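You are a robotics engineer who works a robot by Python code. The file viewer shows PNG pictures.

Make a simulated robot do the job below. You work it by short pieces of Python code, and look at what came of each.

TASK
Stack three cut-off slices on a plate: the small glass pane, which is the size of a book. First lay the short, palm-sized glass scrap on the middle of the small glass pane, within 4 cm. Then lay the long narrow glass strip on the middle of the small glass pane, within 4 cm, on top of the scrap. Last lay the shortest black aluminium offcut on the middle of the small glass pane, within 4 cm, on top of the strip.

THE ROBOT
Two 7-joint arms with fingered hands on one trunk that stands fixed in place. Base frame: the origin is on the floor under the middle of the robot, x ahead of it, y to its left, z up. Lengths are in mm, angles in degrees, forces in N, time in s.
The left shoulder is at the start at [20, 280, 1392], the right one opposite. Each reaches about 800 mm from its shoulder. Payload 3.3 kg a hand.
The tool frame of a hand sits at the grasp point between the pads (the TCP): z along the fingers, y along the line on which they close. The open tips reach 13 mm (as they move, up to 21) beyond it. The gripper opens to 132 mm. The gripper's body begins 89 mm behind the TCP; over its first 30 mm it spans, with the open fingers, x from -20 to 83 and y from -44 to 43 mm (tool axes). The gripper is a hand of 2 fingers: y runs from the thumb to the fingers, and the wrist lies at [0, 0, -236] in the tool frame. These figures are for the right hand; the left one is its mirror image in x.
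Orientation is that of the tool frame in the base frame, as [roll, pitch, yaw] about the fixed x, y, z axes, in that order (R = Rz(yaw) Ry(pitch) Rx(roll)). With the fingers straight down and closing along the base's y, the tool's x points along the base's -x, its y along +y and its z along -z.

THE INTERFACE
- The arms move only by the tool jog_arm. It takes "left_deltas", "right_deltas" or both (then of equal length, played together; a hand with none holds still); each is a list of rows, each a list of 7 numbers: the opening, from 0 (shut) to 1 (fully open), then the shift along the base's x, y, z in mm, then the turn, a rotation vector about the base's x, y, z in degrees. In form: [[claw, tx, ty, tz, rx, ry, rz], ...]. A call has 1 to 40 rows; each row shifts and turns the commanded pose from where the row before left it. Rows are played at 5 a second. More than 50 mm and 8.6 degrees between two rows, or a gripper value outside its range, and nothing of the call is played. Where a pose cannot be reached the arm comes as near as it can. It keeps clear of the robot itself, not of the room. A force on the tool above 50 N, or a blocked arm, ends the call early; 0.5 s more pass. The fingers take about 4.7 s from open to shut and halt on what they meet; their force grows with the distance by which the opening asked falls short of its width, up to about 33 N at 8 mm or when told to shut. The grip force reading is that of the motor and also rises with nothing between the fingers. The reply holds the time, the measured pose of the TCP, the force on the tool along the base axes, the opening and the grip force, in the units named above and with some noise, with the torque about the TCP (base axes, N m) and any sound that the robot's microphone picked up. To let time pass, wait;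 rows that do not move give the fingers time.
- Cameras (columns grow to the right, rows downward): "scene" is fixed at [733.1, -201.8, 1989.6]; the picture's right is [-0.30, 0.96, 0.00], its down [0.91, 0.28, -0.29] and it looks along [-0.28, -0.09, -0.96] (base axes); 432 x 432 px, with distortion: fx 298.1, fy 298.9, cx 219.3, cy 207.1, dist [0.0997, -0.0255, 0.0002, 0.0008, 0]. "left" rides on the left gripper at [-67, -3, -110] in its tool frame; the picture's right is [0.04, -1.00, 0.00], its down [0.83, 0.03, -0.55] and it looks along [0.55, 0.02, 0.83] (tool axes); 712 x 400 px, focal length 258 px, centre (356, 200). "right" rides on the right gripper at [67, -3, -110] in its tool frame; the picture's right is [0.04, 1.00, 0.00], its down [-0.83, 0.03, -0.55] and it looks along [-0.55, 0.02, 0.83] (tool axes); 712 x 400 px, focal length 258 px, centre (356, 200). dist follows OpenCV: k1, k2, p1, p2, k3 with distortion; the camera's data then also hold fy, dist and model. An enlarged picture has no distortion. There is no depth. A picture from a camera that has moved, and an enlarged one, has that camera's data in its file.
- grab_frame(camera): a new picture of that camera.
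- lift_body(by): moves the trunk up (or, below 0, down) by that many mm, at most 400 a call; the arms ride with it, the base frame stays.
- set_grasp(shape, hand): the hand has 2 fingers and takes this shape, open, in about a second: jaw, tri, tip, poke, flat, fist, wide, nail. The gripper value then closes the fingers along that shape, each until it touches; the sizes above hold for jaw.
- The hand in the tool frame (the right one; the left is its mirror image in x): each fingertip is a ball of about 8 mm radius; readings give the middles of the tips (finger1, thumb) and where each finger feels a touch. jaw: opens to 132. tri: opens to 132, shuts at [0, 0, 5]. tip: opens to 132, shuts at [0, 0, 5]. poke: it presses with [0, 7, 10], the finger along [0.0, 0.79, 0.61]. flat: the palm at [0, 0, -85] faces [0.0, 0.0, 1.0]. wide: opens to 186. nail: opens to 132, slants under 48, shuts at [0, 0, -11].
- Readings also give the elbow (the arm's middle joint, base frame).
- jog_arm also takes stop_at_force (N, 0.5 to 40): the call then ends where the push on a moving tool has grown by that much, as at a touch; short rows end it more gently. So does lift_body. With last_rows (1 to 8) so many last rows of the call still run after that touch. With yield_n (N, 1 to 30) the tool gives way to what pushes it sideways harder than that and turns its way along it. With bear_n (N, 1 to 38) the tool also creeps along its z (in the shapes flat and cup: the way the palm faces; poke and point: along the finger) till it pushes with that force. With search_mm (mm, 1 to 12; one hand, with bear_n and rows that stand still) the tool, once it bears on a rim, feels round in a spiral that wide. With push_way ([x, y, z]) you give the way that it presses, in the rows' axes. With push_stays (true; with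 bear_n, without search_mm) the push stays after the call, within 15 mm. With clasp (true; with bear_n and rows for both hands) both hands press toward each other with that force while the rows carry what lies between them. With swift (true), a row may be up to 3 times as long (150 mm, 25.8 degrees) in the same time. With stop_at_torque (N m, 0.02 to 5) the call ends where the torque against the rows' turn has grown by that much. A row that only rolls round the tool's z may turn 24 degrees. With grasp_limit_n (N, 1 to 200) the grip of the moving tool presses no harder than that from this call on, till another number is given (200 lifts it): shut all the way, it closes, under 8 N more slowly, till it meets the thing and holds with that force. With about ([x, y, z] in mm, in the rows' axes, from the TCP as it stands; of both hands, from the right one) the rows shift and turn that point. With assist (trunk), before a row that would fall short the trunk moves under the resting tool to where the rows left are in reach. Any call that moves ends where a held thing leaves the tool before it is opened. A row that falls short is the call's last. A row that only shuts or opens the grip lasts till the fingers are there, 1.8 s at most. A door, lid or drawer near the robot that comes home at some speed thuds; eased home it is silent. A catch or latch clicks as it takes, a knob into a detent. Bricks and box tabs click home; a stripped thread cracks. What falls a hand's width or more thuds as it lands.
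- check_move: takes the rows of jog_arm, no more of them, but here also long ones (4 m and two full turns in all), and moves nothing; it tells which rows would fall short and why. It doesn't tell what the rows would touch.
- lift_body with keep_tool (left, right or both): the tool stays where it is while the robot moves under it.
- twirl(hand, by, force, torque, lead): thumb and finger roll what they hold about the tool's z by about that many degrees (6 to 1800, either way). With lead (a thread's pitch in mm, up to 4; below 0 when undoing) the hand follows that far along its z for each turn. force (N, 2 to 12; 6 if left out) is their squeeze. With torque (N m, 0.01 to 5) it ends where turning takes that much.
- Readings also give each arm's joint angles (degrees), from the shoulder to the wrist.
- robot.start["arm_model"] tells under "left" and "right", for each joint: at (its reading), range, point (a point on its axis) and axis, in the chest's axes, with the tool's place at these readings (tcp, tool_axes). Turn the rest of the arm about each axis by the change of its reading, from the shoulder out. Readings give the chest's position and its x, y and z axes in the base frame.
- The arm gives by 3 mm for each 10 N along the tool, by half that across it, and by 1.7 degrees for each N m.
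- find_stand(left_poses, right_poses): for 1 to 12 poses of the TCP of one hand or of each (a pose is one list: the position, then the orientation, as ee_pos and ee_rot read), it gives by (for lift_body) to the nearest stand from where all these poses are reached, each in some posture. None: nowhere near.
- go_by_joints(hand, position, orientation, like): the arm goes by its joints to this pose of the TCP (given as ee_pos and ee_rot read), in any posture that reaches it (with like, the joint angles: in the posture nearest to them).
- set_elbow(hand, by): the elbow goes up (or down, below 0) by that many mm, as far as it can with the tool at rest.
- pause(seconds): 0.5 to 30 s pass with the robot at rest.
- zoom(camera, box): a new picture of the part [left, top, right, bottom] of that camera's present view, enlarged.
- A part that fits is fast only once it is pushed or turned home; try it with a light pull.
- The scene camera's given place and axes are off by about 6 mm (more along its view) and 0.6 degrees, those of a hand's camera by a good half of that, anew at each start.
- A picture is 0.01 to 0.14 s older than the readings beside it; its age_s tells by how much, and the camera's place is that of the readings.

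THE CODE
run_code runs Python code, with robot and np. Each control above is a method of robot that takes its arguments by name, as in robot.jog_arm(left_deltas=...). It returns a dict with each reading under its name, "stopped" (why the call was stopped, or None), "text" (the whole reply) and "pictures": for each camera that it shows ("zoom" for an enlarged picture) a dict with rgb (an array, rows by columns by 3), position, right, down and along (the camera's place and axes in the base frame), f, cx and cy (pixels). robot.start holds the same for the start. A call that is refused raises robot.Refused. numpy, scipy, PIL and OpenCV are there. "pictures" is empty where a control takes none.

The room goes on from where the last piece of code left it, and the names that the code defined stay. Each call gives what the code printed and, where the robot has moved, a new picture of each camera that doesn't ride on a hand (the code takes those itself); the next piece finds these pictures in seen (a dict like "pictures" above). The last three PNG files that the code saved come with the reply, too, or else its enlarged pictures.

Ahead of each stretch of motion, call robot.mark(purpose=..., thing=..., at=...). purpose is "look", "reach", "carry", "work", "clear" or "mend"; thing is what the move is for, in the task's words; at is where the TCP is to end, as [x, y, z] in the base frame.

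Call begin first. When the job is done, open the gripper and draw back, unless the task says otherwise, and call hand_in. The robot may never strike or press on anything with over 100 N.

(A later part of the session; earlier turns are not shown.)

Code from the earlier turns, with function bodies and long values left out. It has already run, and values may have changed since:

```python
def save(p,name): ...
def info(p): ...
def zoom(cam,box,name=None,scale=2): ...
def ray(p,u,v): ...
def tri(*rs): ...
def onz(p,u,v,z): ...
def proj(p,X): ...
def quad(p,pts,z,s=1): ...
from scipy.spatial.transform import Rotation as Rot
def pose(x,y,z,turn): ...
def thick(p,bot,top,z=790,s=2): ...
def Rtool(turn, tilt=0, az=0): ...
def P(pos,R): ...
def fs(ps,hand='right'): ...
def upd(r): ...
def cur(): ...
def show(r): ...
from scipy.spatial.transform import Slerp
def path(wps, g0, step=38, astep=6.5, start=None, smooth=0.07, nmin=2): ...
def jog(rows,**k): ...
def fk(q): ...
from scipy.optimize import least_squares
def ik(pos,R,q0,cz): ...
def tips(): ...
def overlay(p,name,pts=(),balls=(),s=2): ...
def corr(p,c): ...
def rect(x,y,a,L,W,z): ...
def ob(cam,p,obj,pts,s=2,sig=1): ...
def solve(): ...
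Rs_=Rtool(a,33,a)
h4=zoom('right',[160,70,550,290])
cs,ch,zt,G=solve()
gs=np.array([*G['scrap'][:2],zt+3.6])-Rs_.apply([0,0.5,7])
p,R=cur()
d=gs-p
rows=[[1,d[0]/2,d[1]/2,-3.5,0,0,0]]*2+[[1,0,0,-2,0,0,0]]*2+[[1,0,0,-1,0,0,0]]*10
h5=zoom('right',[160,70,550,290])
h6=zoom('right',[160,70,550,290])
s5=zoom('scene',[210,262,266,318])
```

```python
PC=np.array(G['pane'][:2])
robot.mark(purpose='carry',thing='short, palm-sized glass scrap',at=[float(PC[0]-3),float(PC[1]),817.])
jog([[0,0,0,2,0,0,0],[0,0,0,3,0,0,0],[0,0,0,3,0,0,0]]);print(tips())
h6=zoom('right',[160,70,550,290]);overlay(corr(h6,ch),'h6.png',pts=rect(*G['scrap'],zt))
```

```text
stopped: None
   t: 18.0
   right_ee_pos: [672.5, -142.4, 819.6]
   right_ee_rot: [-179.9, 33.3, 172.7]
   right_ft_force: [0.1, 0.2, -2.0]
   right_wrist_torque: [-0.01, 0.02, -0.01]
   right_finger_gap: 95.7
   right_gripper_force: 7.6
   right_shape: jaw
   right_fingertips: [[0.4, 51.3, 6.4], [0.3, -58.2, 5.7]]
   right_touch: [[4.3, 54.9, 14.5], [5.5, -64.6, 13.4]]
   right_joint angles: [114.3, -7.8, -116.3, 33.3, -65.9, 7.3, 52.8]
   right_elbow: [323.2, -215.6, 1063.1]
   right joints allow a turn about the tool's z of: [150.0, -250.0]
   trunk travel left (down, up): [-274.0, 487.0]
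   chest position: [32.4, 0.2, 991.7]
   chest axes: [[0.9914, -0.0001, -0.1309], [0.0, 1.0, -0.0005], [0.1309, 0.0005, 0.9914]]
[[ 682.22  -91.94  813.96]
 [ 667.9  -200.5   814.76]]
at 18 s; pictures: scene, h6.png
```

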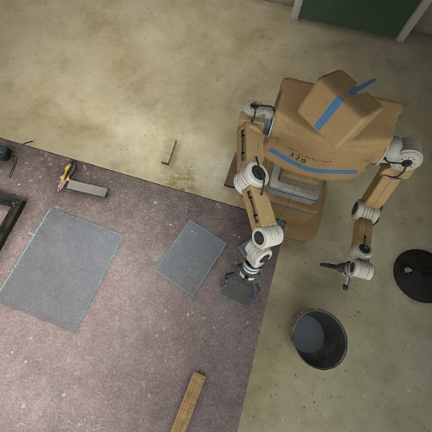

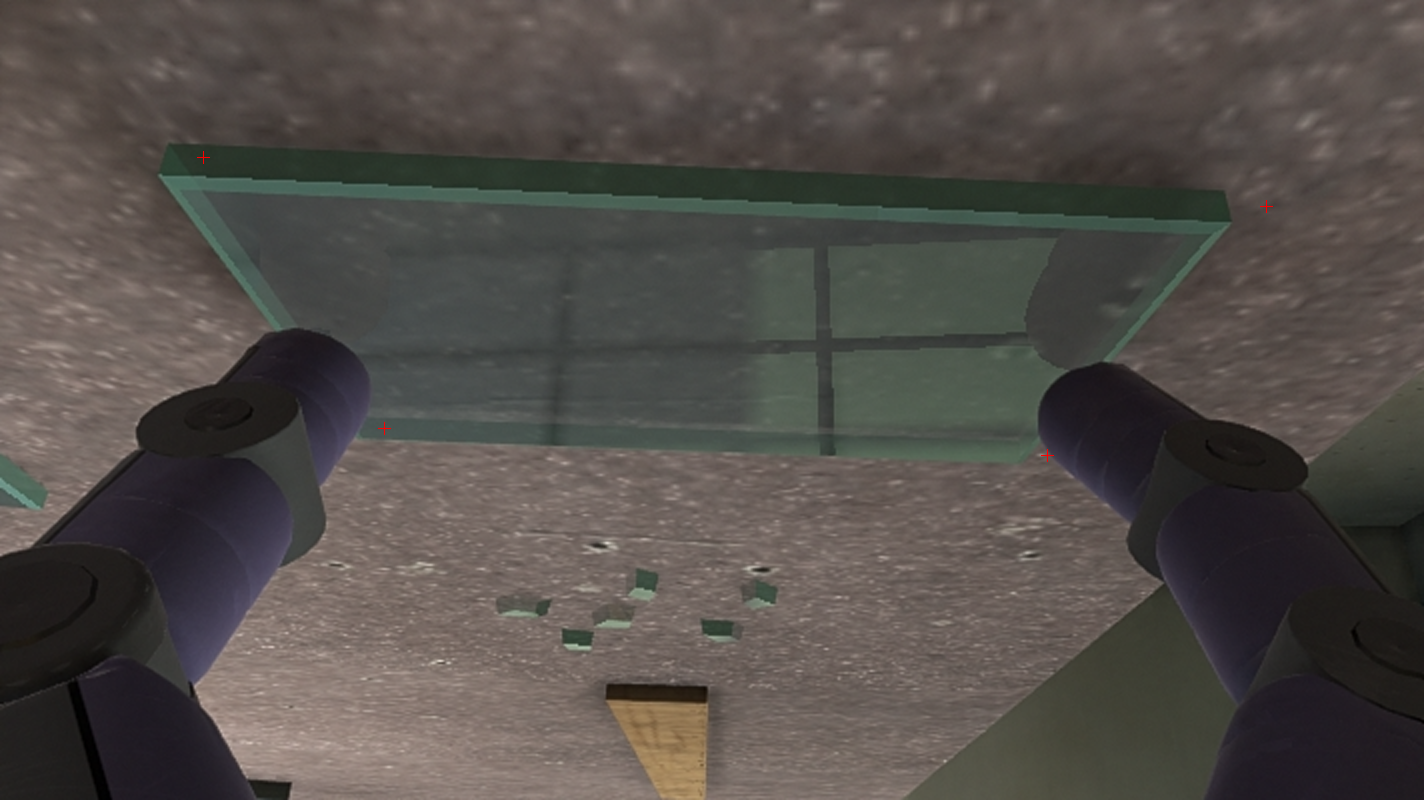

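```python
jog([[0,0,0,3,0,0,0],[0,0,-1,4,0,0,0],[0,-1,-2,2,0,0,0]]);print(tips())
h7=zoom('right',[160,70,550,290]);overlay(corr(h7,ch),'h7.png',pts=rect(*G['scrap'],zt))
```

```text
stopped: None
   t: 19.1
   right_ee_pos: [671.9, -146.4, 828.5]
   right_ee_rot: [179.9, 33.4, 172.8]
   right_ft_force: [0.0, -0.2, -1.2]
   right_wrist_torque: [0.03, -0.01, -0.01]
   right_finger_gap: 95.7
   right_gripper_force: 7.8
   right_shape: jaw
   right_fingertips: [[0.4, 51.3, 6.4], [0.3, -58.2, 5.7]]
   right_touch: [[4.0, 55.5, 15.6], [5.4, -64.6, 13.1]]
   right_joint angles: [115.5, -6.8, -115.5, 34.6, -66.8, 7.1, 52.7]
   right_elbow: [322.8, -217.9, 1067.0]
   right joints allow a turn about the tool's z of: [150.0, -250.0]
   trunk travel left (down, up): [-274.0, 487.0]
   chest position: [32.4, 0.2, 991.7]
   chest axes: [[0.9914, -0.0001, -0.131], [0.0, 1.0, -0.0005], [0.131, 0.0005, 0.9914]]
[[ 681.45  -95.89  823.01]
 [ 667.53 -204.5   823.49]]
at 19 s; pictures: scene, h7.png
```

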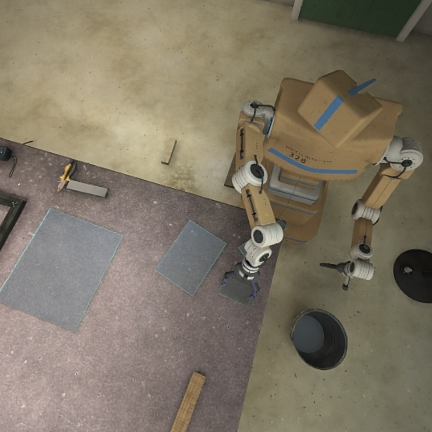

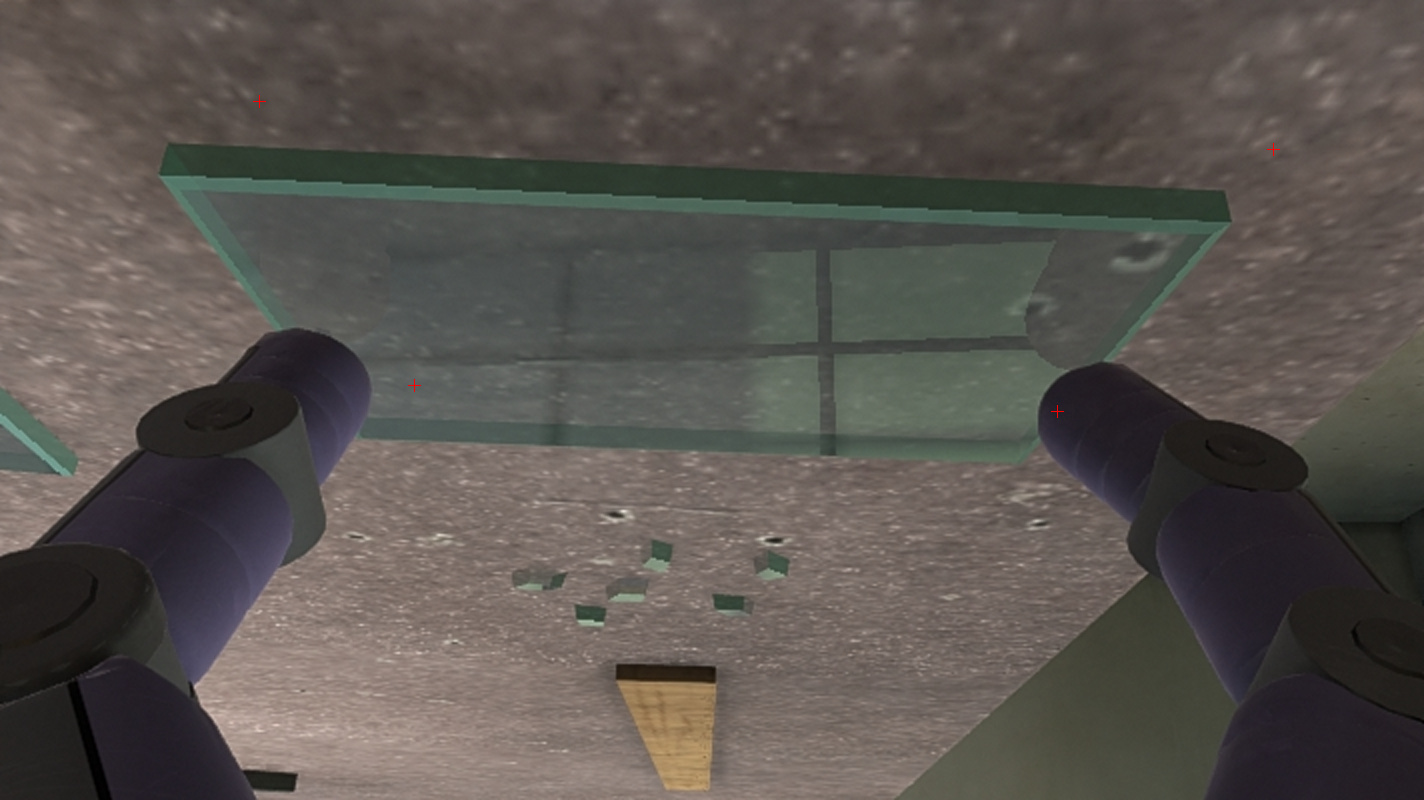

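```python
def pnp(p,pts,L,W,x0,s=2):
    q=corr(p,ch);B=rect(0,0,0,L,W,0)
    def f(x):
        X=Rot.from_euler('xyz',x[3:],degrees=True).apply(B)+x[:3]
        return np.concatenate([proj(q,X[i])-np.array(uv)/s for i,uv in enumerate(pts) if uv is not None])
    r=least_squares(f,x0);print('pnp',r.x,abs(r.fun).max());return r.x
x=pnp(h7,[(160,175),(1231,221),(1022,463),None],119.1,69,[677,-150,815,0,0,83])
p,R=cur();off=R.inv().apply(x[:3]-p);print(off)
dR=Rot.from_euler('z',G['pane'][2]-x[5],degrees=True);Rp=dR*R
tp=np.array([*PC,x[2]+3])-Rp.apply(off);print(tp)
rows=path([(p+(tp-p)*0.2+[0,0,4],Slerp([0,1],Rot.concatenate([R,Rp]))(0.2),0),(tp,Rp,0)],0,step=17)
c=robot.check_move(right_deltas=rows)['text'];print(c)
assert 'every row' in c and abs(x[2]-815)<4 and abs(x[3])<4
jog(rows)
h8=zoom('right',[100,20,612,308]);overlay(corr(h8,ch),'h8.png',pts=rect(*G['pane'],zt))
```

```text
pnp [ 675.29 -150.82  815.2     0.16    0.42   82.36] 9.177369975077454e-11
[ 4.06 -3.98 13.25]
[ 599.85 -350.25  831.5 ]
every row is in reach
right fingertips at the last pose, as now bent (base frame): [[617.0, -300.0, 827.0], [587.0, -407.0, 827.0]]
stopped: None
   t: 23.1
   right_ee_pos: [598.8, -349.1, 832.3]
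   right_ee_rot: [-179.9, 33.3, 164.8]
   right_ft_force: [0.2, -0.1, -1.0]
   right_wrist_torque: [0.0, 0.02, -0.02]
   right_finger_gap: 95.7
   right_gripper_force: 8.3
   right_shape: jaw
   right_fingertips: [[0.4, 51.3, 6.4], [0.3, -58.2, 5.7]]
   right_touch: [[3.8, 55.0, 15.3], [5.4, -65.7, 12.7]]
   right_joint angles: [122.4, 35.9, -108.8, 83.2, -72.8, -9.0, 61.1]
   right_elbow: [275.3, -427.5, 1089.8]
   right joints allow a turn about the tool's z of: [110.0, -240.0]
   trunk travel left (down, up): [-274.0, 487.0]
   chest position: [30.9, -0.2, 991.4]
   chest axes: [[0.9914, 0.0, -0.1307], [0.0, 1.0, 0.0006], [0.1307, -0.0006, 0.9914]]
at 23 s; pictures: scene, h8.png
```

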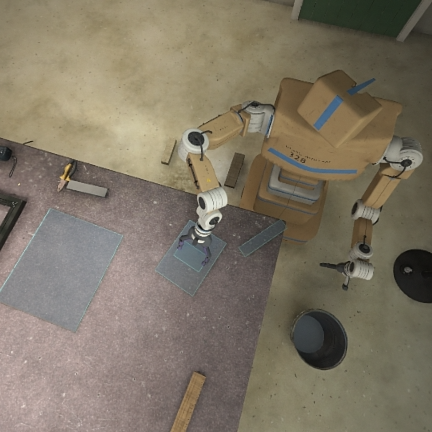

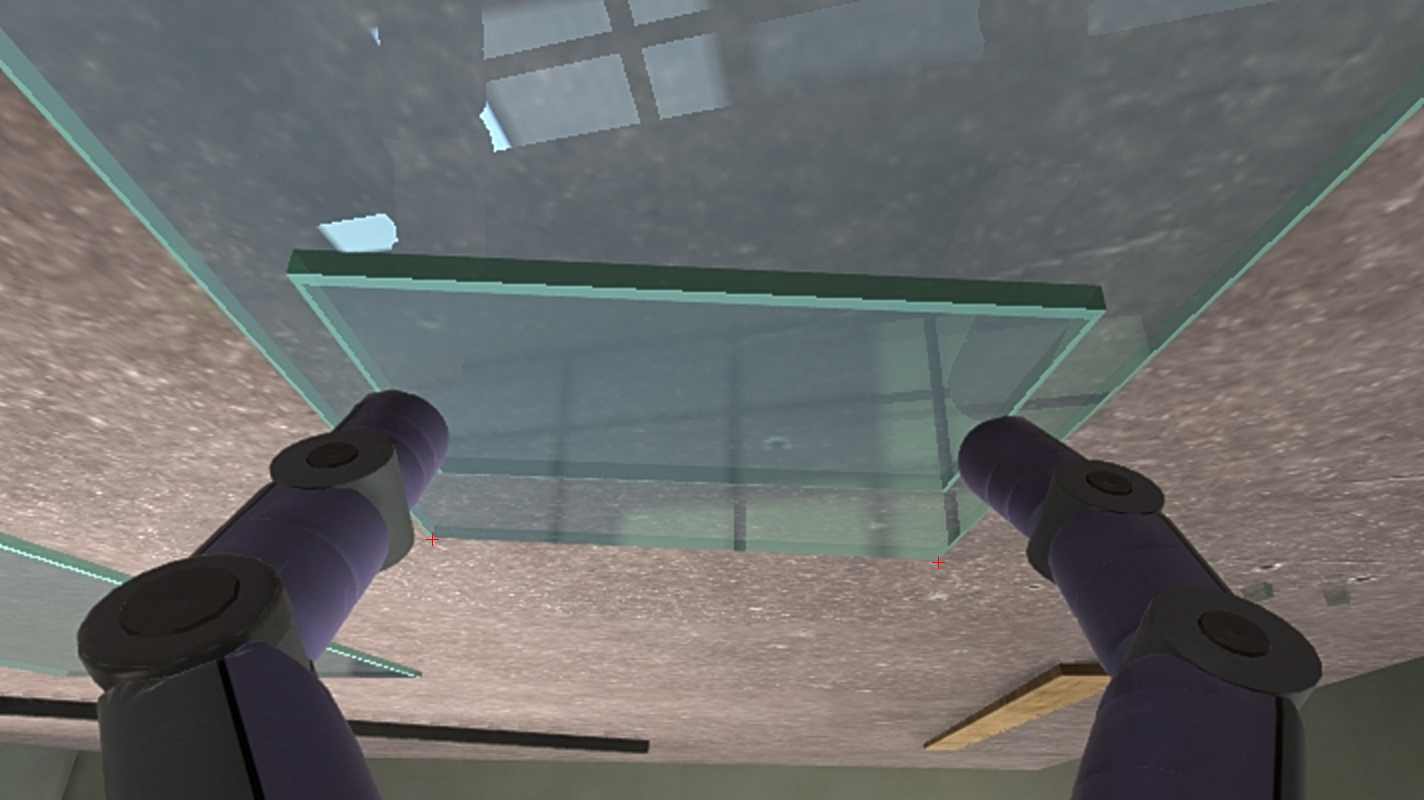

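```python
p,R=cur();d=PC-(p+R.apply(off))[:2];print(d)
jog([[0,d[0]/2,d[1]/2,-3.5,0,0,0]]*2+[[0,0,0,-2,0,0,0]]+[[0,0,0,-1,0,0,0]]*6,stop_at_force=2.5)
h9=zoom('right',[100,20,612,308]);overlay(corr(h9,ch),'h9.png',pts=list(rect(*G['pane'],zt))+list(rect(*PC,G['pane'][2],119.1,69,zt)))
```

```text
[ 1.07 -1.12]
stopped: stopped in row 5 (right hand): the force on the tool changed by as much as was asked; the commanded pose now lies on the row's line, as far along as the tool got
   t: 24.7
   right_ee_pos: [599.2, -350.4, 823.1]
   right_ee_rot: [-179.8, 33.2, 164.7]
   right_ft_force: [0.1, -0.1, -2.3]
   right_wrist_torque: [0.0, 0.01, -0.03]
   right_finger_gap: 95.2
   right_gripper_force: 7.9
   right_shape: jaw
   right_fingertips: [[0.4, 51.3, 6.4], [0.3, -58.2, 5.7]]
   right_touch: [[3.6, 53.4, 14.0], [3.5, -64.1, 12.6]]
   right_joint angles: [121.3, 36.3, -108.8, 83.6, -71.8, -9.8, 61.1]
   right_elbow: [281.2, -428.9, 1081.8]
   right joints allow a turn about the tool's z of: [110.0, -240.0]
   trunk travel left (down, up): [-274.0, 487.0]
   chest position: [30.8, -0.3, 991.3]
   chest axes: [[0.9914, 0.0001, -0.1307], [0.0, 1.0, 0.0007], [0.1307, -0.0007, 0.9914]]
   stopped in row 5 (right hand): the force on the tool changed by as much as was asked; the commanded pose now lies on the row's line, as far along as the tool got
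at 25 s; pictures: scene, h9.png
```

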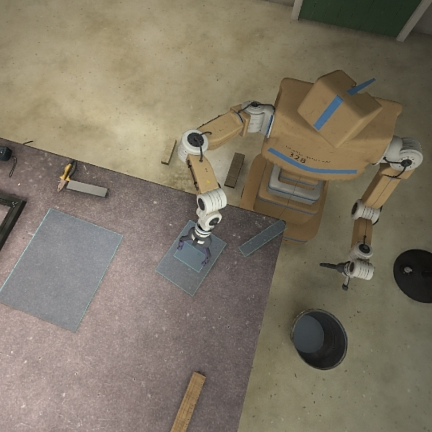

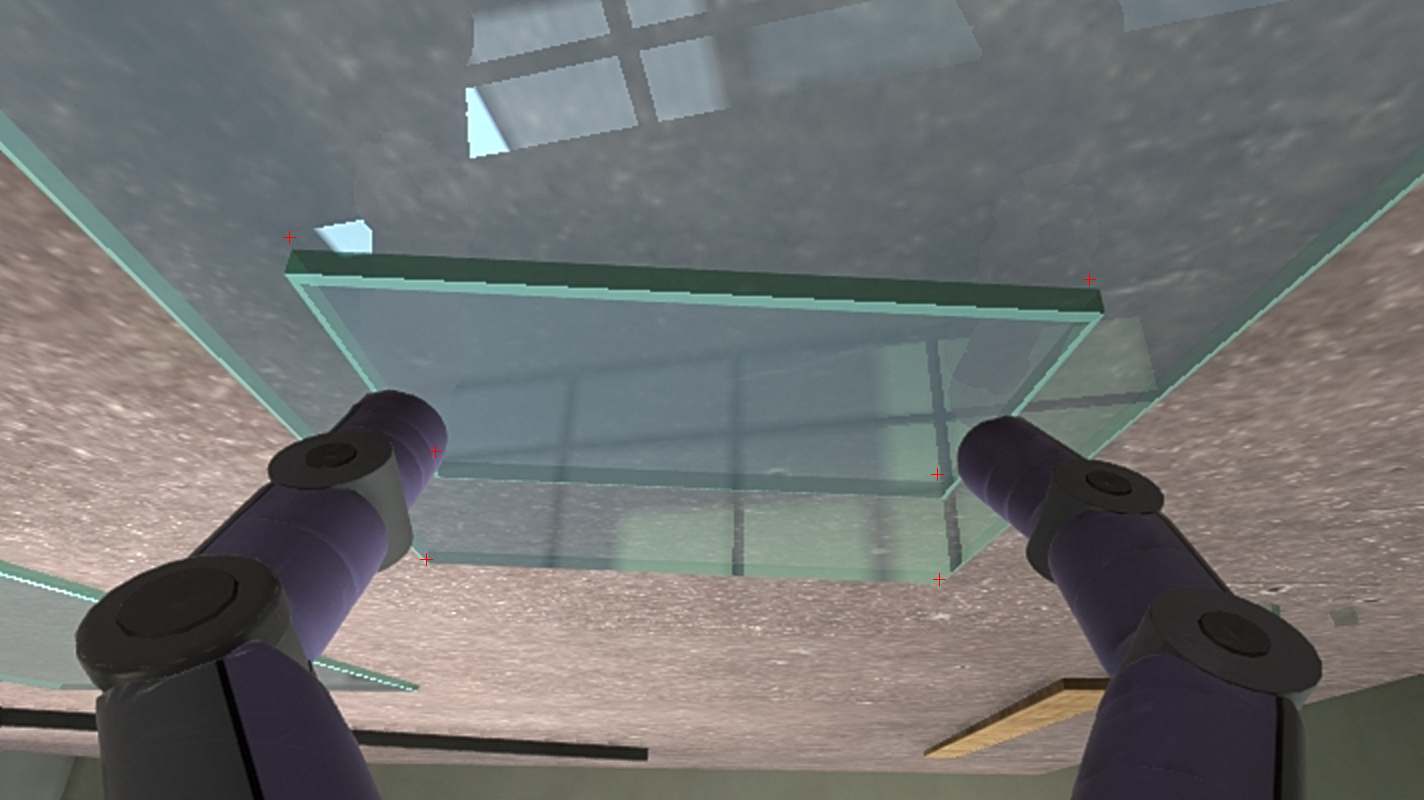

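```python
jog([[0,0,0,-1,0,0,0]])
p,R=cur()
robot.mark(purpose='clear',thing='short, palm-sized glass scrap',at=[float(v) for v in p])
show(upd(robot.set_grasp(shape='nail',hand='right')))
h9=zoom('right',[100,20,612,308]);overlay(corr(h9,ch),'h9.png',pts=list(rect(*G['pane'],zt))+list(rect(*PC,G['pane'][2],119.1,69,zt)))
a=G['strip'][2]-180;ap=G['pane'][2]-90
for tilt in (0,3,6,9):
    R1=Rtool(a,tilt,a);R2=Rtool(ap,tilt,ap);g=np.array([*G['strip'][:2],803.])
    p,R=cur();rows=[]
    for pp,RR in [(p+[-10,10,40],R),(g+[0,0,50],R1),(g,R1),(g+[0,0,25],R1),(np.r_[PC,828],R2),(np.r_[PC,810],R2)]:
        rows.append([0.42]+list(map(float,pp-p))+list(map(float,(RR*R.inv()).as_rotvec(degrees=True))));p,R=pp,RR
    print(tilt,robot.check_move(right_deltas=rows)['text'])
```

```text
stopped: None
   t: 25.2
   right_ee_pos: [599.3, -350.3, 823.0]
   right_ee_rot: [-179.8, 33.3, 164.7]
   right_ft_force: [-0.1, -0.6, 0.0]
   right_wrist_torque: [-0.01, -0.02, -0.02]
   right_finger_gap: 95.4
   right_gripper_force: 7.8
   right_shape: jaw
   right_fingertips: [[0.4, 51.3, 6.4], [0.3, -58.2, 5.7]]
   right_touch: [[3.2, 54.3, 14.2], [3.6, -65.6, 13.8]]
   right_joint angles: [121.3, 36.3, -108.8, 83.6, -71.8, -10.0, 61.1]
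   right_elbow: [281.2, -428.9, 1081.8]
   right joints allow a turn about the tool's z of: [110.0, -240.0]
   trunk travel left (down, up): [-274.0, 487.0]
   chest position: [30.7, -0.2, 991.4]
   chest axes: [[0.9914, 0.0001, -0.1306], [0.0, 1.0, 0.0006], [0.1306, -0.0006, 0.9914]]
stopped: None
   t: 26.1
   right_ee_pos: [599.9, -350.2, 821.1]
   right_ee_rot: [-179.8, 33.4, 164.8]
   right_ft_force: [0.1, -0.3, -0.4]
   right_wrist_torque: [0.0, 0.01, 0.03]
   right_finger_gap: 130.9
   right_gripper_force: 0.1
   right_shape: nail
   right_fingertips: [[0.0, 72.5, 6.8], [0.1, -73.2, 4.9]]
   right_joint angles: [121.2, 36.3, -108.8, 83.6, -71.8, -10.0, 61.1]
   right_elbow: [278.1, -432.1, 1084.1]
   trunk travel left (down, up): [-274.0, 487.0]
   chest position: [30.7, -0.2, 991.4]
   chest axes: [[0.9914, 0.0001, -0.1306], [0.0, 1.0, 0.0006], [0.1306, -0.0006, 0.9914]]
0 right hand would fall short: row 5, 6 (row 5: joint 3 at its end (1 is at the shoulder); short by 111.0 mm and 9.0 degrees; another posture of the arm reaches the last pose; with assist the robot looks for a place from which the rows are in reach)
right fingertips at the last pose, as now bent (base frame): [[624.0, -285.0, 805.0], [583.0, -426.0, 806.0]]
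3 right hand would fall short: row 5, 6 (row 5: joint 3 at its end (1 is at the shoulder); short by 88.0 mm and 7.0 degrees; another posture of the arm reaches the last pose; with assist the robot looks for a place from which the rows are in reach)
right fingertips at the last pose, as now bent (base frame): [[624.0, -286.0, 805.0], [583.0, -426.0, 806.0]]
6 right hand would fall short: row 5, 6 (row 5: joint 3 at its end (1 is at the shoulder); short by 59.0 mm and 5.0 degrees; another posture of the arm reaches the last pose; with assist the robot looks for a place from which the rows are in reach)
right fingertips at the last pose, as now bent (base frame): [[624.0, -286.0, 805.0], [584.0, -426.0, 806.0]]
9 right hand would fall short: row 5, 6 (row 5: joint 3 at its end (1 is at the shoulder); short by 31.0 mm and 2.0 degrees; another posture of the arm reaches the last pose; with assist the robot looks for a place from which the rows are in reach)
right fingertips at the last pose, as now bent (base frame): [[624.0, -286.0, 805.0], [584.0, -426.0, 806.0]]
at 26 s; pictures: scene, h9.png
```

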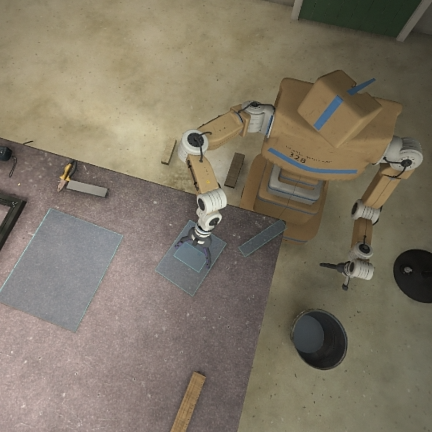

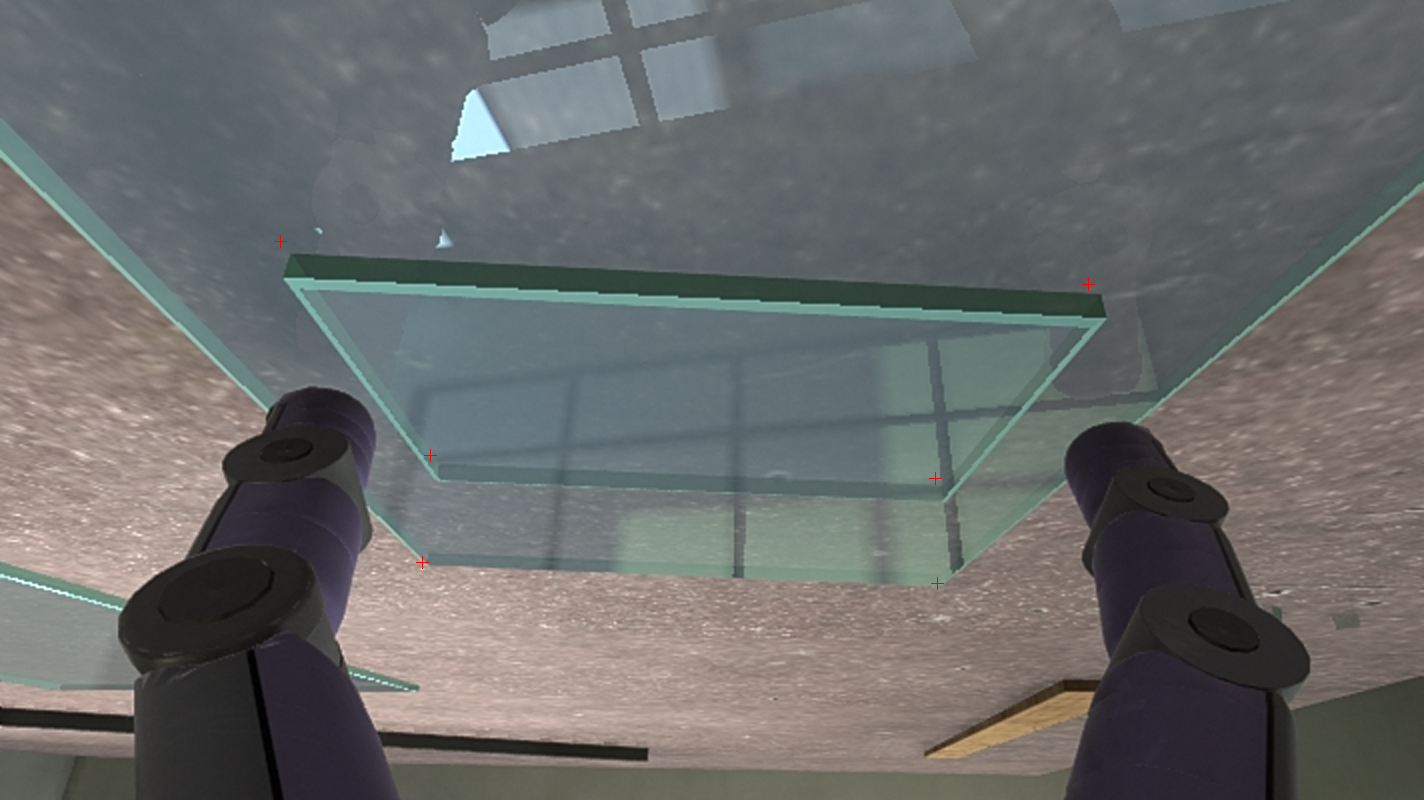

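```python
def chk(wps,g=0.42):
    p,R=cur();rows=[]
    for pp,RR in wps:
        pp=np.array(pp,float)
        rows.append([g]+list(map(float,pp-p))+list(map(float,(RR*R.inv()).as_rotvec(degrees=True))));p,R=pp,RR
    return robot.check_move(right_deltas=rows)['text'].split('\n')[0]
p,R=cur()
for tilt in (12,15,18):
    R1=Rtool(a,tilt,a);R2=Rtool(ap,tilt,ap)
    print(tilt,chk([(p+[-10,10,40],R),(g+[0,0,50],R1),(g,R1),(g+[0,0,25],R1),(np.r_[PC,828],R2),(np.r_[PC+[5,0],810],R2)]))
```

```text
12 every row is in reach
15 every row is in reach
18 every row is in reach
at 26 s; pictures: scene
```

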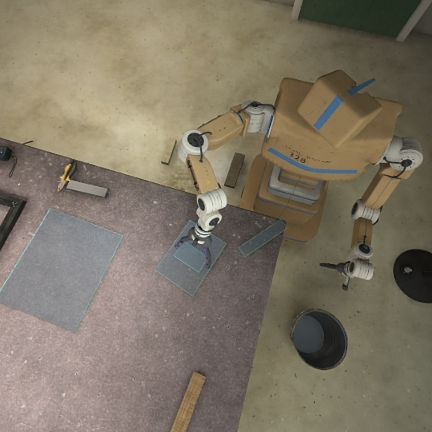

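```python
R1=Rtool(a,14,a);R2=Rtool(ap,14,ap)
p,R=cur()
robot.mark(purpose='reach',thing='long narrow glass strip',at=[float(v) for v in g])
jog(path([(p+[-4,6,42],R,0.98),(g+[10,-15,62],R1,0.45),(g+[0,0,26],R1,0.42)],1,step=28,smooth=0.045));print(tips())
h10=zoom('right',[0,0,712,400]);overlay(corr(h10,ch),'h10.png',balls=tips(),pts=rect(*G['strip'],zt))
s6=zoom('scene',[226,200,298,272]);overlay(corr(s6,cs),'s6.png',balls=tips(),pts=rect(*G['strip'],zt))
```

```text
stopped: None
   t: 30.2
   right_ee_pos: [448.5, -104.6, 830.0]
   right_ee_rot: [179.9, 14.0, 140.8]
   right_ft_force: [-0.3, 0.2, -0.4]
   right_wrist_torque: [-0.01, 0.0, 0.0]
   right_finger_gap: 55.0
   right_gripper_force: 0.2
   right_shape: nail
   right_fingertips: [[0.0, 35.5, -5.7], [0.7, -35.5, -6.0]]
   right_joint angles: [137.3, -3.9, -117.1, 87.3, -72.1, 29.9, 125.1]
   right_elbow: [275.1, -232.3, 1163.9]
   right joints allow a turn about the tool's z of: [50.0, -310.0]
   trunk travel left (down, up): [-274.0, 487.0]
   chest position: [30.0, 1.5, 993.1]
   chest axes: [[0.9915, -0.0001, -0.1301], [0.0, 1.0, -0.0006], [0.1301, 0.0006, 0.9915]]
[[ 469.85  -76.22  835.59]
 [ 424.42 -130.78  835.59]]
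at 30 s; pictures: scene, h10.png, s6.png
```

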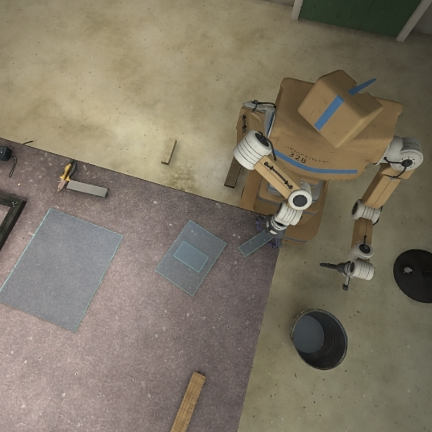

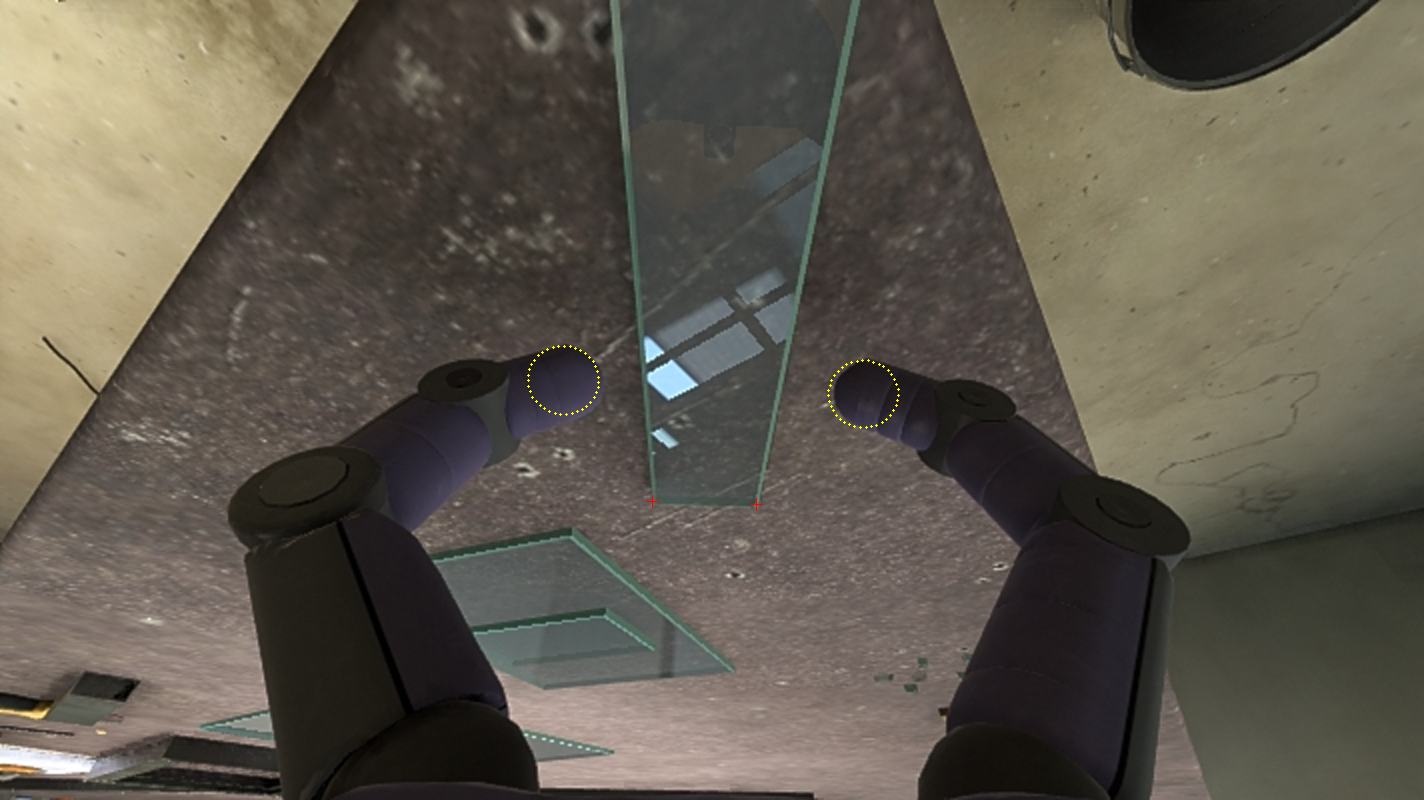

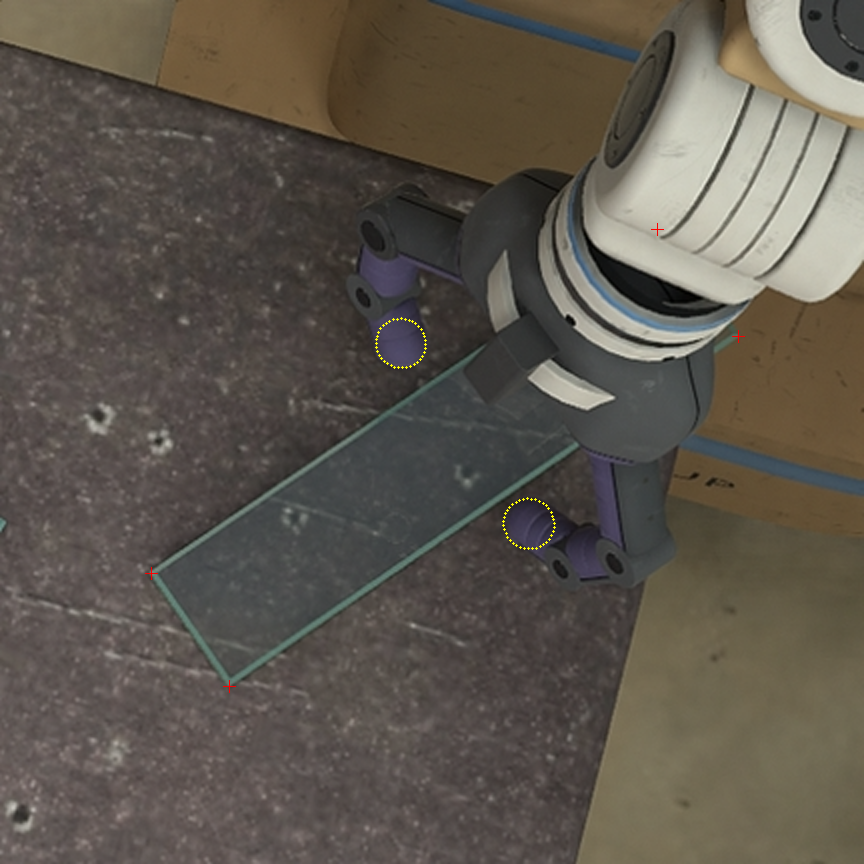

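```python
u=np.array([np.cos(np.radians(a)),np.sin(np.radians(a))])
p,R=cur();d=G['strip'][:2]+1.8*u+[0.4,0.5]-p[:2];print(d)
r=jog([[0.42,d[0]/4,d[1]/4,-5,0,0,0]]*4+[[0.42,0,0,-2,0,0,0]]+[[0.42,0,0,-1,0,0,0]]*9,stop_at_force=3);print(tips())
h11=zoom('right',[256,140,456,252],'h11.png')
if r['stopped'] and tips()[:,2].max()<813:
    jog([[0.0,0,0,0,0,0,0]]*4,grasp_limit_n=8,bear_n=3,push_way=[0,0,-1]);print(tips())
    h12=zoom('right',[256,140,456,252],'h12.png')
```

```text
[ 1.04 -0.29]
stopped: stopped in row 12 (right hand): the force on the tool changed by as much as was asked; the commanded pose now lies on the row's line, as far along as the tool got
   t: 33.1
   right_ee_pos: [449.8, -106.4, 804.4]
   right_ee_rot: [179.9, 14.0, 140.8]
   right_ft_force: [-0.6, -1.1, 0.7]
   right_wrist_torque: [-0.02, 0.01, -0.03]
   right_finger_gap: 54.8
   right_gripper_force: 0.1
   right_shape: nail
   right_fingertips: [[0.2, 36.5, -5.8], [-0.4, -36.6, -7.1]]
   right_touch: [-, [5.3, -33.7, 3.7]]
   right_joint angles: [133.8, -3.8, -117.6, 88.5, -71.0, 26.1, 126.8]
   right_elbow: [287.5, -236.6, 1152.5]
   right joints allow a turn about the tool's z of: [50.0, -310.0]
   trunk travel left (down, up): [-274.0, 487.0]
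   chest position: [30.0, 1.5, 993.1]
   chest axes: [[0.9915, -0.0001, -0.1301], [0.0, 1.0, -0.0007], [0.1301, 0.0007, 0.9915]]
   stopped in row 12 (right hand): the force on the tool changed by as much as was asked; the commanded pose now lies on the row's line, as far along as the tool got
[[ 471.61  -77.1   810.04]
 [ 425.64 -133.94  811.32]]
stopped: None
   t: 36.4
   right_ee_pos: [450.4, -106.0, 801.1]
   right_ee_rot: [179.9, 14.0, 140.8]
   right_ft_force: [0.0, 0.4, 1.2]
   right_mean force: [0.08, -0.39, 1.64]
   right_wrist_torque: [-0.02, 0.0, 0.02]
   right_finger_gap: 0.1
   right_gripper_force: 8.0
   right_shape: nail
   right_fingertips: [[-0.2, 3.5, -10.9], [0.3, -7.8, -12.3]]
   right_joint angles: [133.6, -3.6, -117.6, 88.8, -70.9, 25.7, 127.0]
   right_elbow: [288.9, -236.4, 1151.6]
   right joints allow a turn about the tool's z of: [50.0, -310.0]
   trunk travel left (down, up): [-274.0, 487.0]
   chest position: [30.0, 1.5, 993.1]
   chest axes: [[0.9915, -0.0001, -0.1301], [0.0, 1.0, -0.0007], [0.1301, 0.0007, 0.9915]]
[[ 450.71 -101.76  811.73]
 [ 442.93 -110.    812.95]]
at 36 s; pictures: scene, h11.png, h12.png
```

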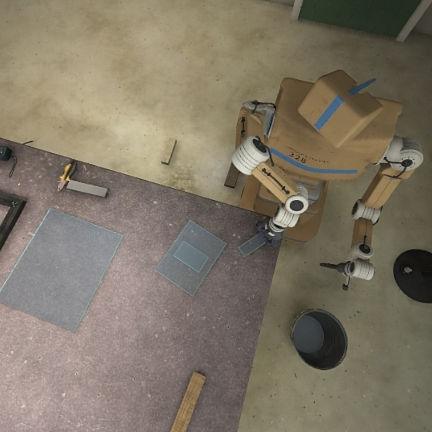

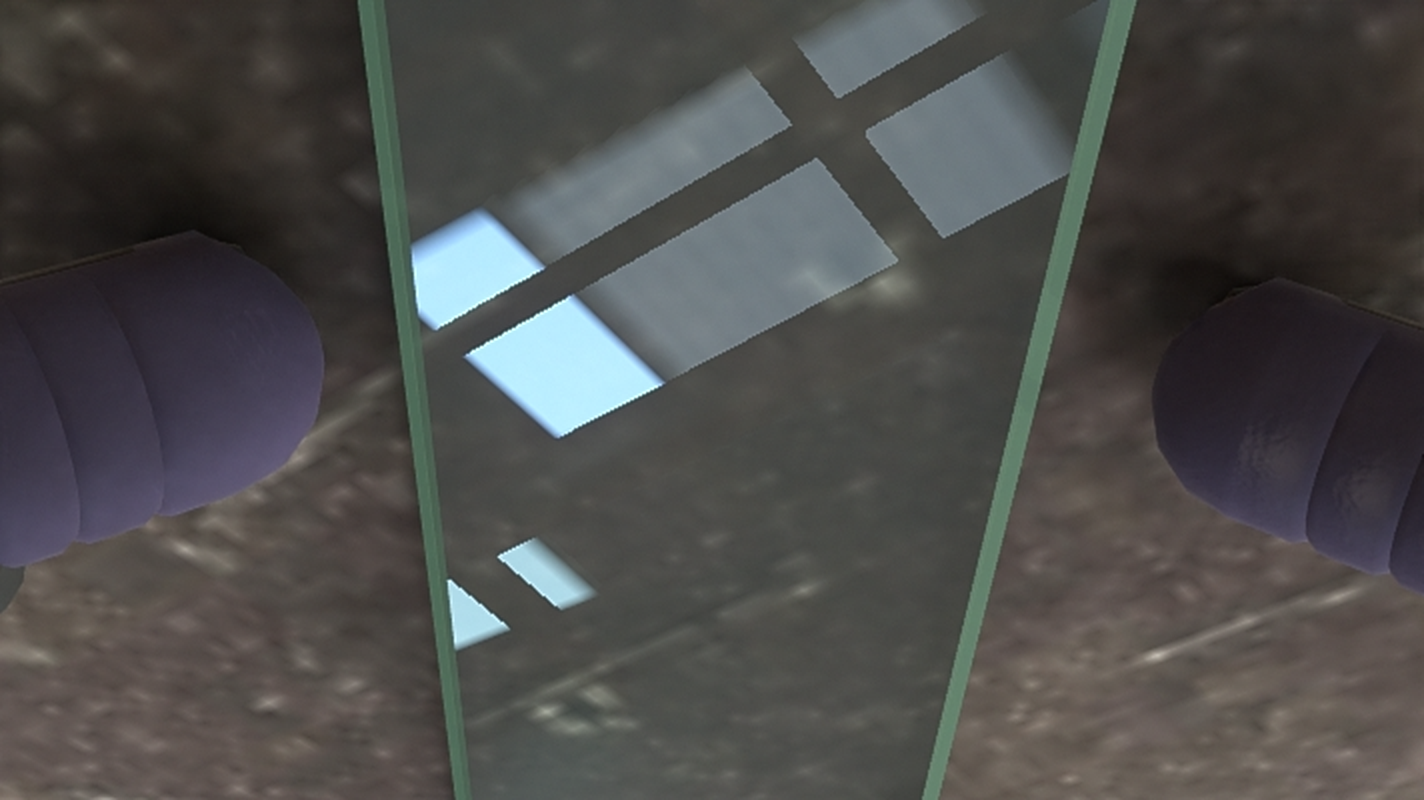

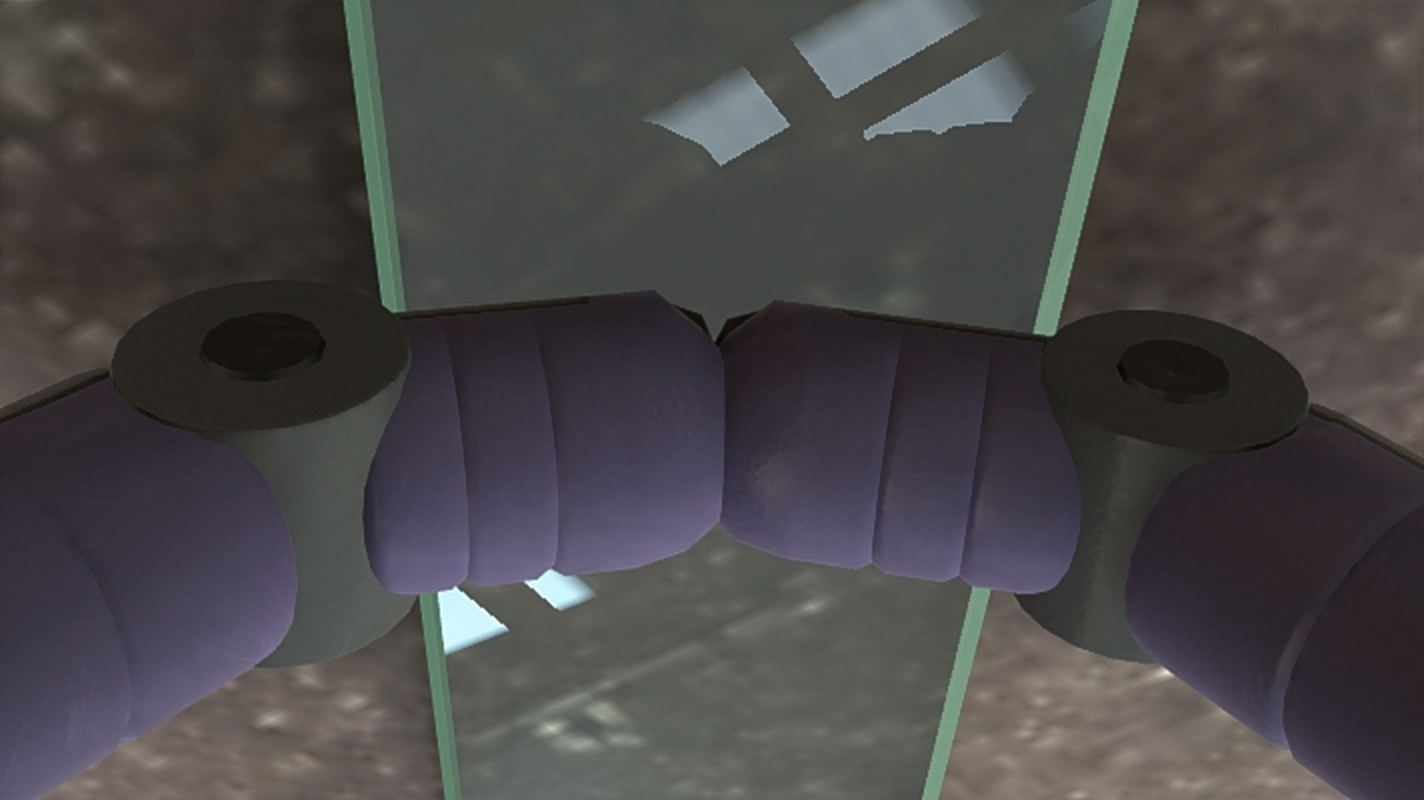

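```python
robot.mark(purpose='mend',thing='long narrow glass strip',at=[449.5,-105.5,801.5])
g45=45/132
jog([[0.0,-0.4,0.2,4,0,0,0],[0.05,-0.4,0.2,2.5,0,0,0],[g45,0,0,0,0,0,0]]);print(tips())
jog([[g45,0,0,-2,0,0,0]]*2+[[g45,0,0,0,0,0,0]]*5,bear_n=6,push_way=[0,0,-1]);print(tips())
h11=zoom('right',[256,140,456,252],'h11.png')
```

```text
stopped: None
   t: 37.5
   right_ee_pos: [448.6, -104.8, 808.9]
   right_ee_rot: [179.9, 14.0, 140.8]
   right_ft_force: [-0.3, 1.1, 1.0]
   right_wrist_torque: [0.04, 0.03, 0.0]
   right_finger_gap: 48.0
   right_gripper_force: 0.0
   right_shape: nail
   right_fingertips: [[0.4, 30.0, -10.8], [-0.7, -30.8, -10.4]]
   right_joint angles: [134.3, -3.6, -117.2, 88.6, -71.4, 26.5, 126.7]
   right_elbow: [287.5, -238.0, 1150.3]
   right joints allow a turn about the tool's z of: [50.0, -310.0]
   trunk travel left (down, up): [-274.0, 487.0]
   chest position: [30.0, 1.5, 993.1]
   chest axes: [[0.9915, -0.0001, -0.1302], [0.0, 1.0, -0.0007], [0.1302, 0.0007, 0.9915]]
[[ 465.21  -79.66  819.33]
 [ 427.71 -127.53  819.11]]
stopped: None
   t: 39.2
   right_ee_pos: [450.2, -104.9, 798.0]
   right_ee_rot: [179.8, 14.0, 140.7]
   right_ft_force: [-1.0, -0.2, 7.4]
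   right_mean force: [0.44, -0.39, 4.06]
   right_wrist_torque: [0.03, 0.02, 0.06]
   right_finger_gap: 43.6
   right_gripper_force: 0.0
   right_shape: nail
   right_fingertips: [[0.1, 29.7, -12.3], [-0.2, -31.2, -12.3]]
   right_touch: [[4.7, 26.0, -2.6], [3.4, -25.2, -4.9]]
   right_joint angles: [132.7, -3.6, -117.4, 88.8, -70.9, 24.8, 127.3]
   right_elbow: [287.4, -235.5, 1148.4]
   right joints allow a turn about the tool's z of: [50.0, -310.0]
   trunk travel left (down, up): [-274.0, 487.0]
   chest position: [29.5, 1.6, 993.2]
   chest axes: [[0.9916, -0.0001, -0.1297], [0.0, 1.0, -0.0008], [0.1297, 0.0008, 0.9916]]
[[ 466.59  -79.99  810.01]
 [ 428.28 -127.33  809.88]]
at 39 s; pictures: scene, h11.png
```

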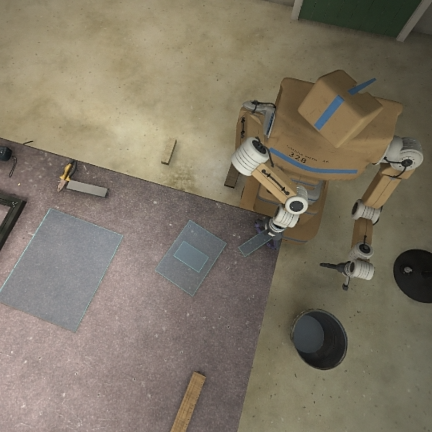

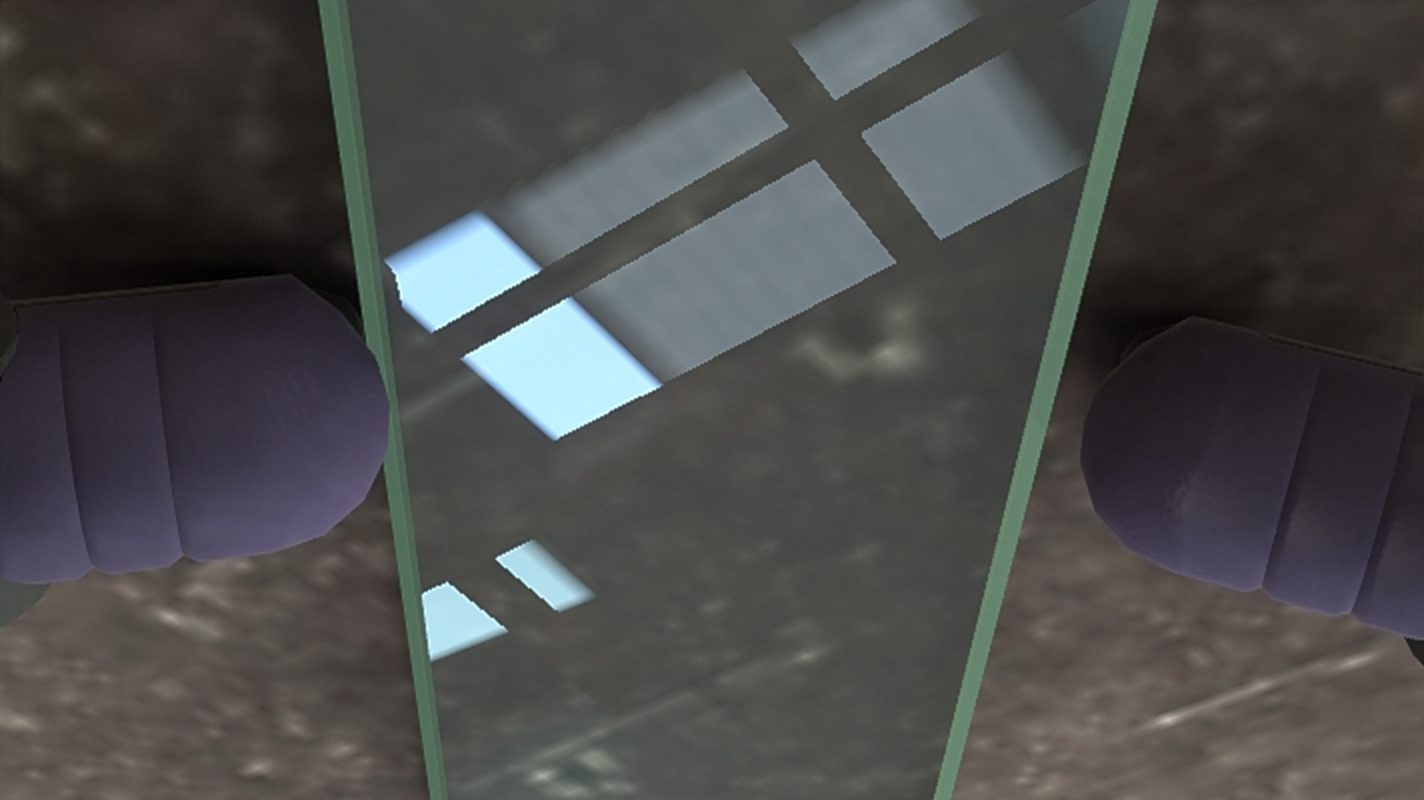

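```python
jog([[0.0,0,0,0,0,0,0]]*4,grasp_limit_n=6,bear_n=4,push_way=[0,0,-1]);print(tips())
h12=zoom('right',[256,140,456,252],'h12.png')
```

```text
stopped: None
   t: 40.6
   right_ee_pos: [449.0, -104.9, 798.9]
   right_ee_rot: [179.9, 14.0, 140.7]
   right_ft_force: [-0.8, -0.8, 3.5]
   right_mean force: [-0.62, -0.35, 4.03]
   right_wrist_torque: [0.0, 0.04, 0.07]
   right_finger_gap: 38.6
   right_gripper_force: 5.0
   right_shape: nail
   right_fingertips: [[0.3, 25.7, -11.9], [0.0, -29.1, -12.5]]
   right_touch: [[1.3, 21.1, -7.1], [1.5, -23.9, -7.3]]
   right_joint angles: [132.8, -3.6, -117.4, 88.9, -71.0, 24.9, 127.3]
   right_elbow: [287.4, -235.5, 1148.4]
   right joints allow a turn about the tool's z of: [50.0, -310.0]
   trunk travel left (down, up): [-274.0, 487.0]
   chest position: [29.7, 1.4, 993.1]
   chest axes: [[0.9915, -0.0001, -0.1298], [0.0001, 1.0, -0.0006], [0.1298, 0.0006, 0.9915]]
[[ 462.8   -83.01  810.42]
 [ 428.22 -125.53  810.98]]
at 41 s; pictures: scene, h12.png
```

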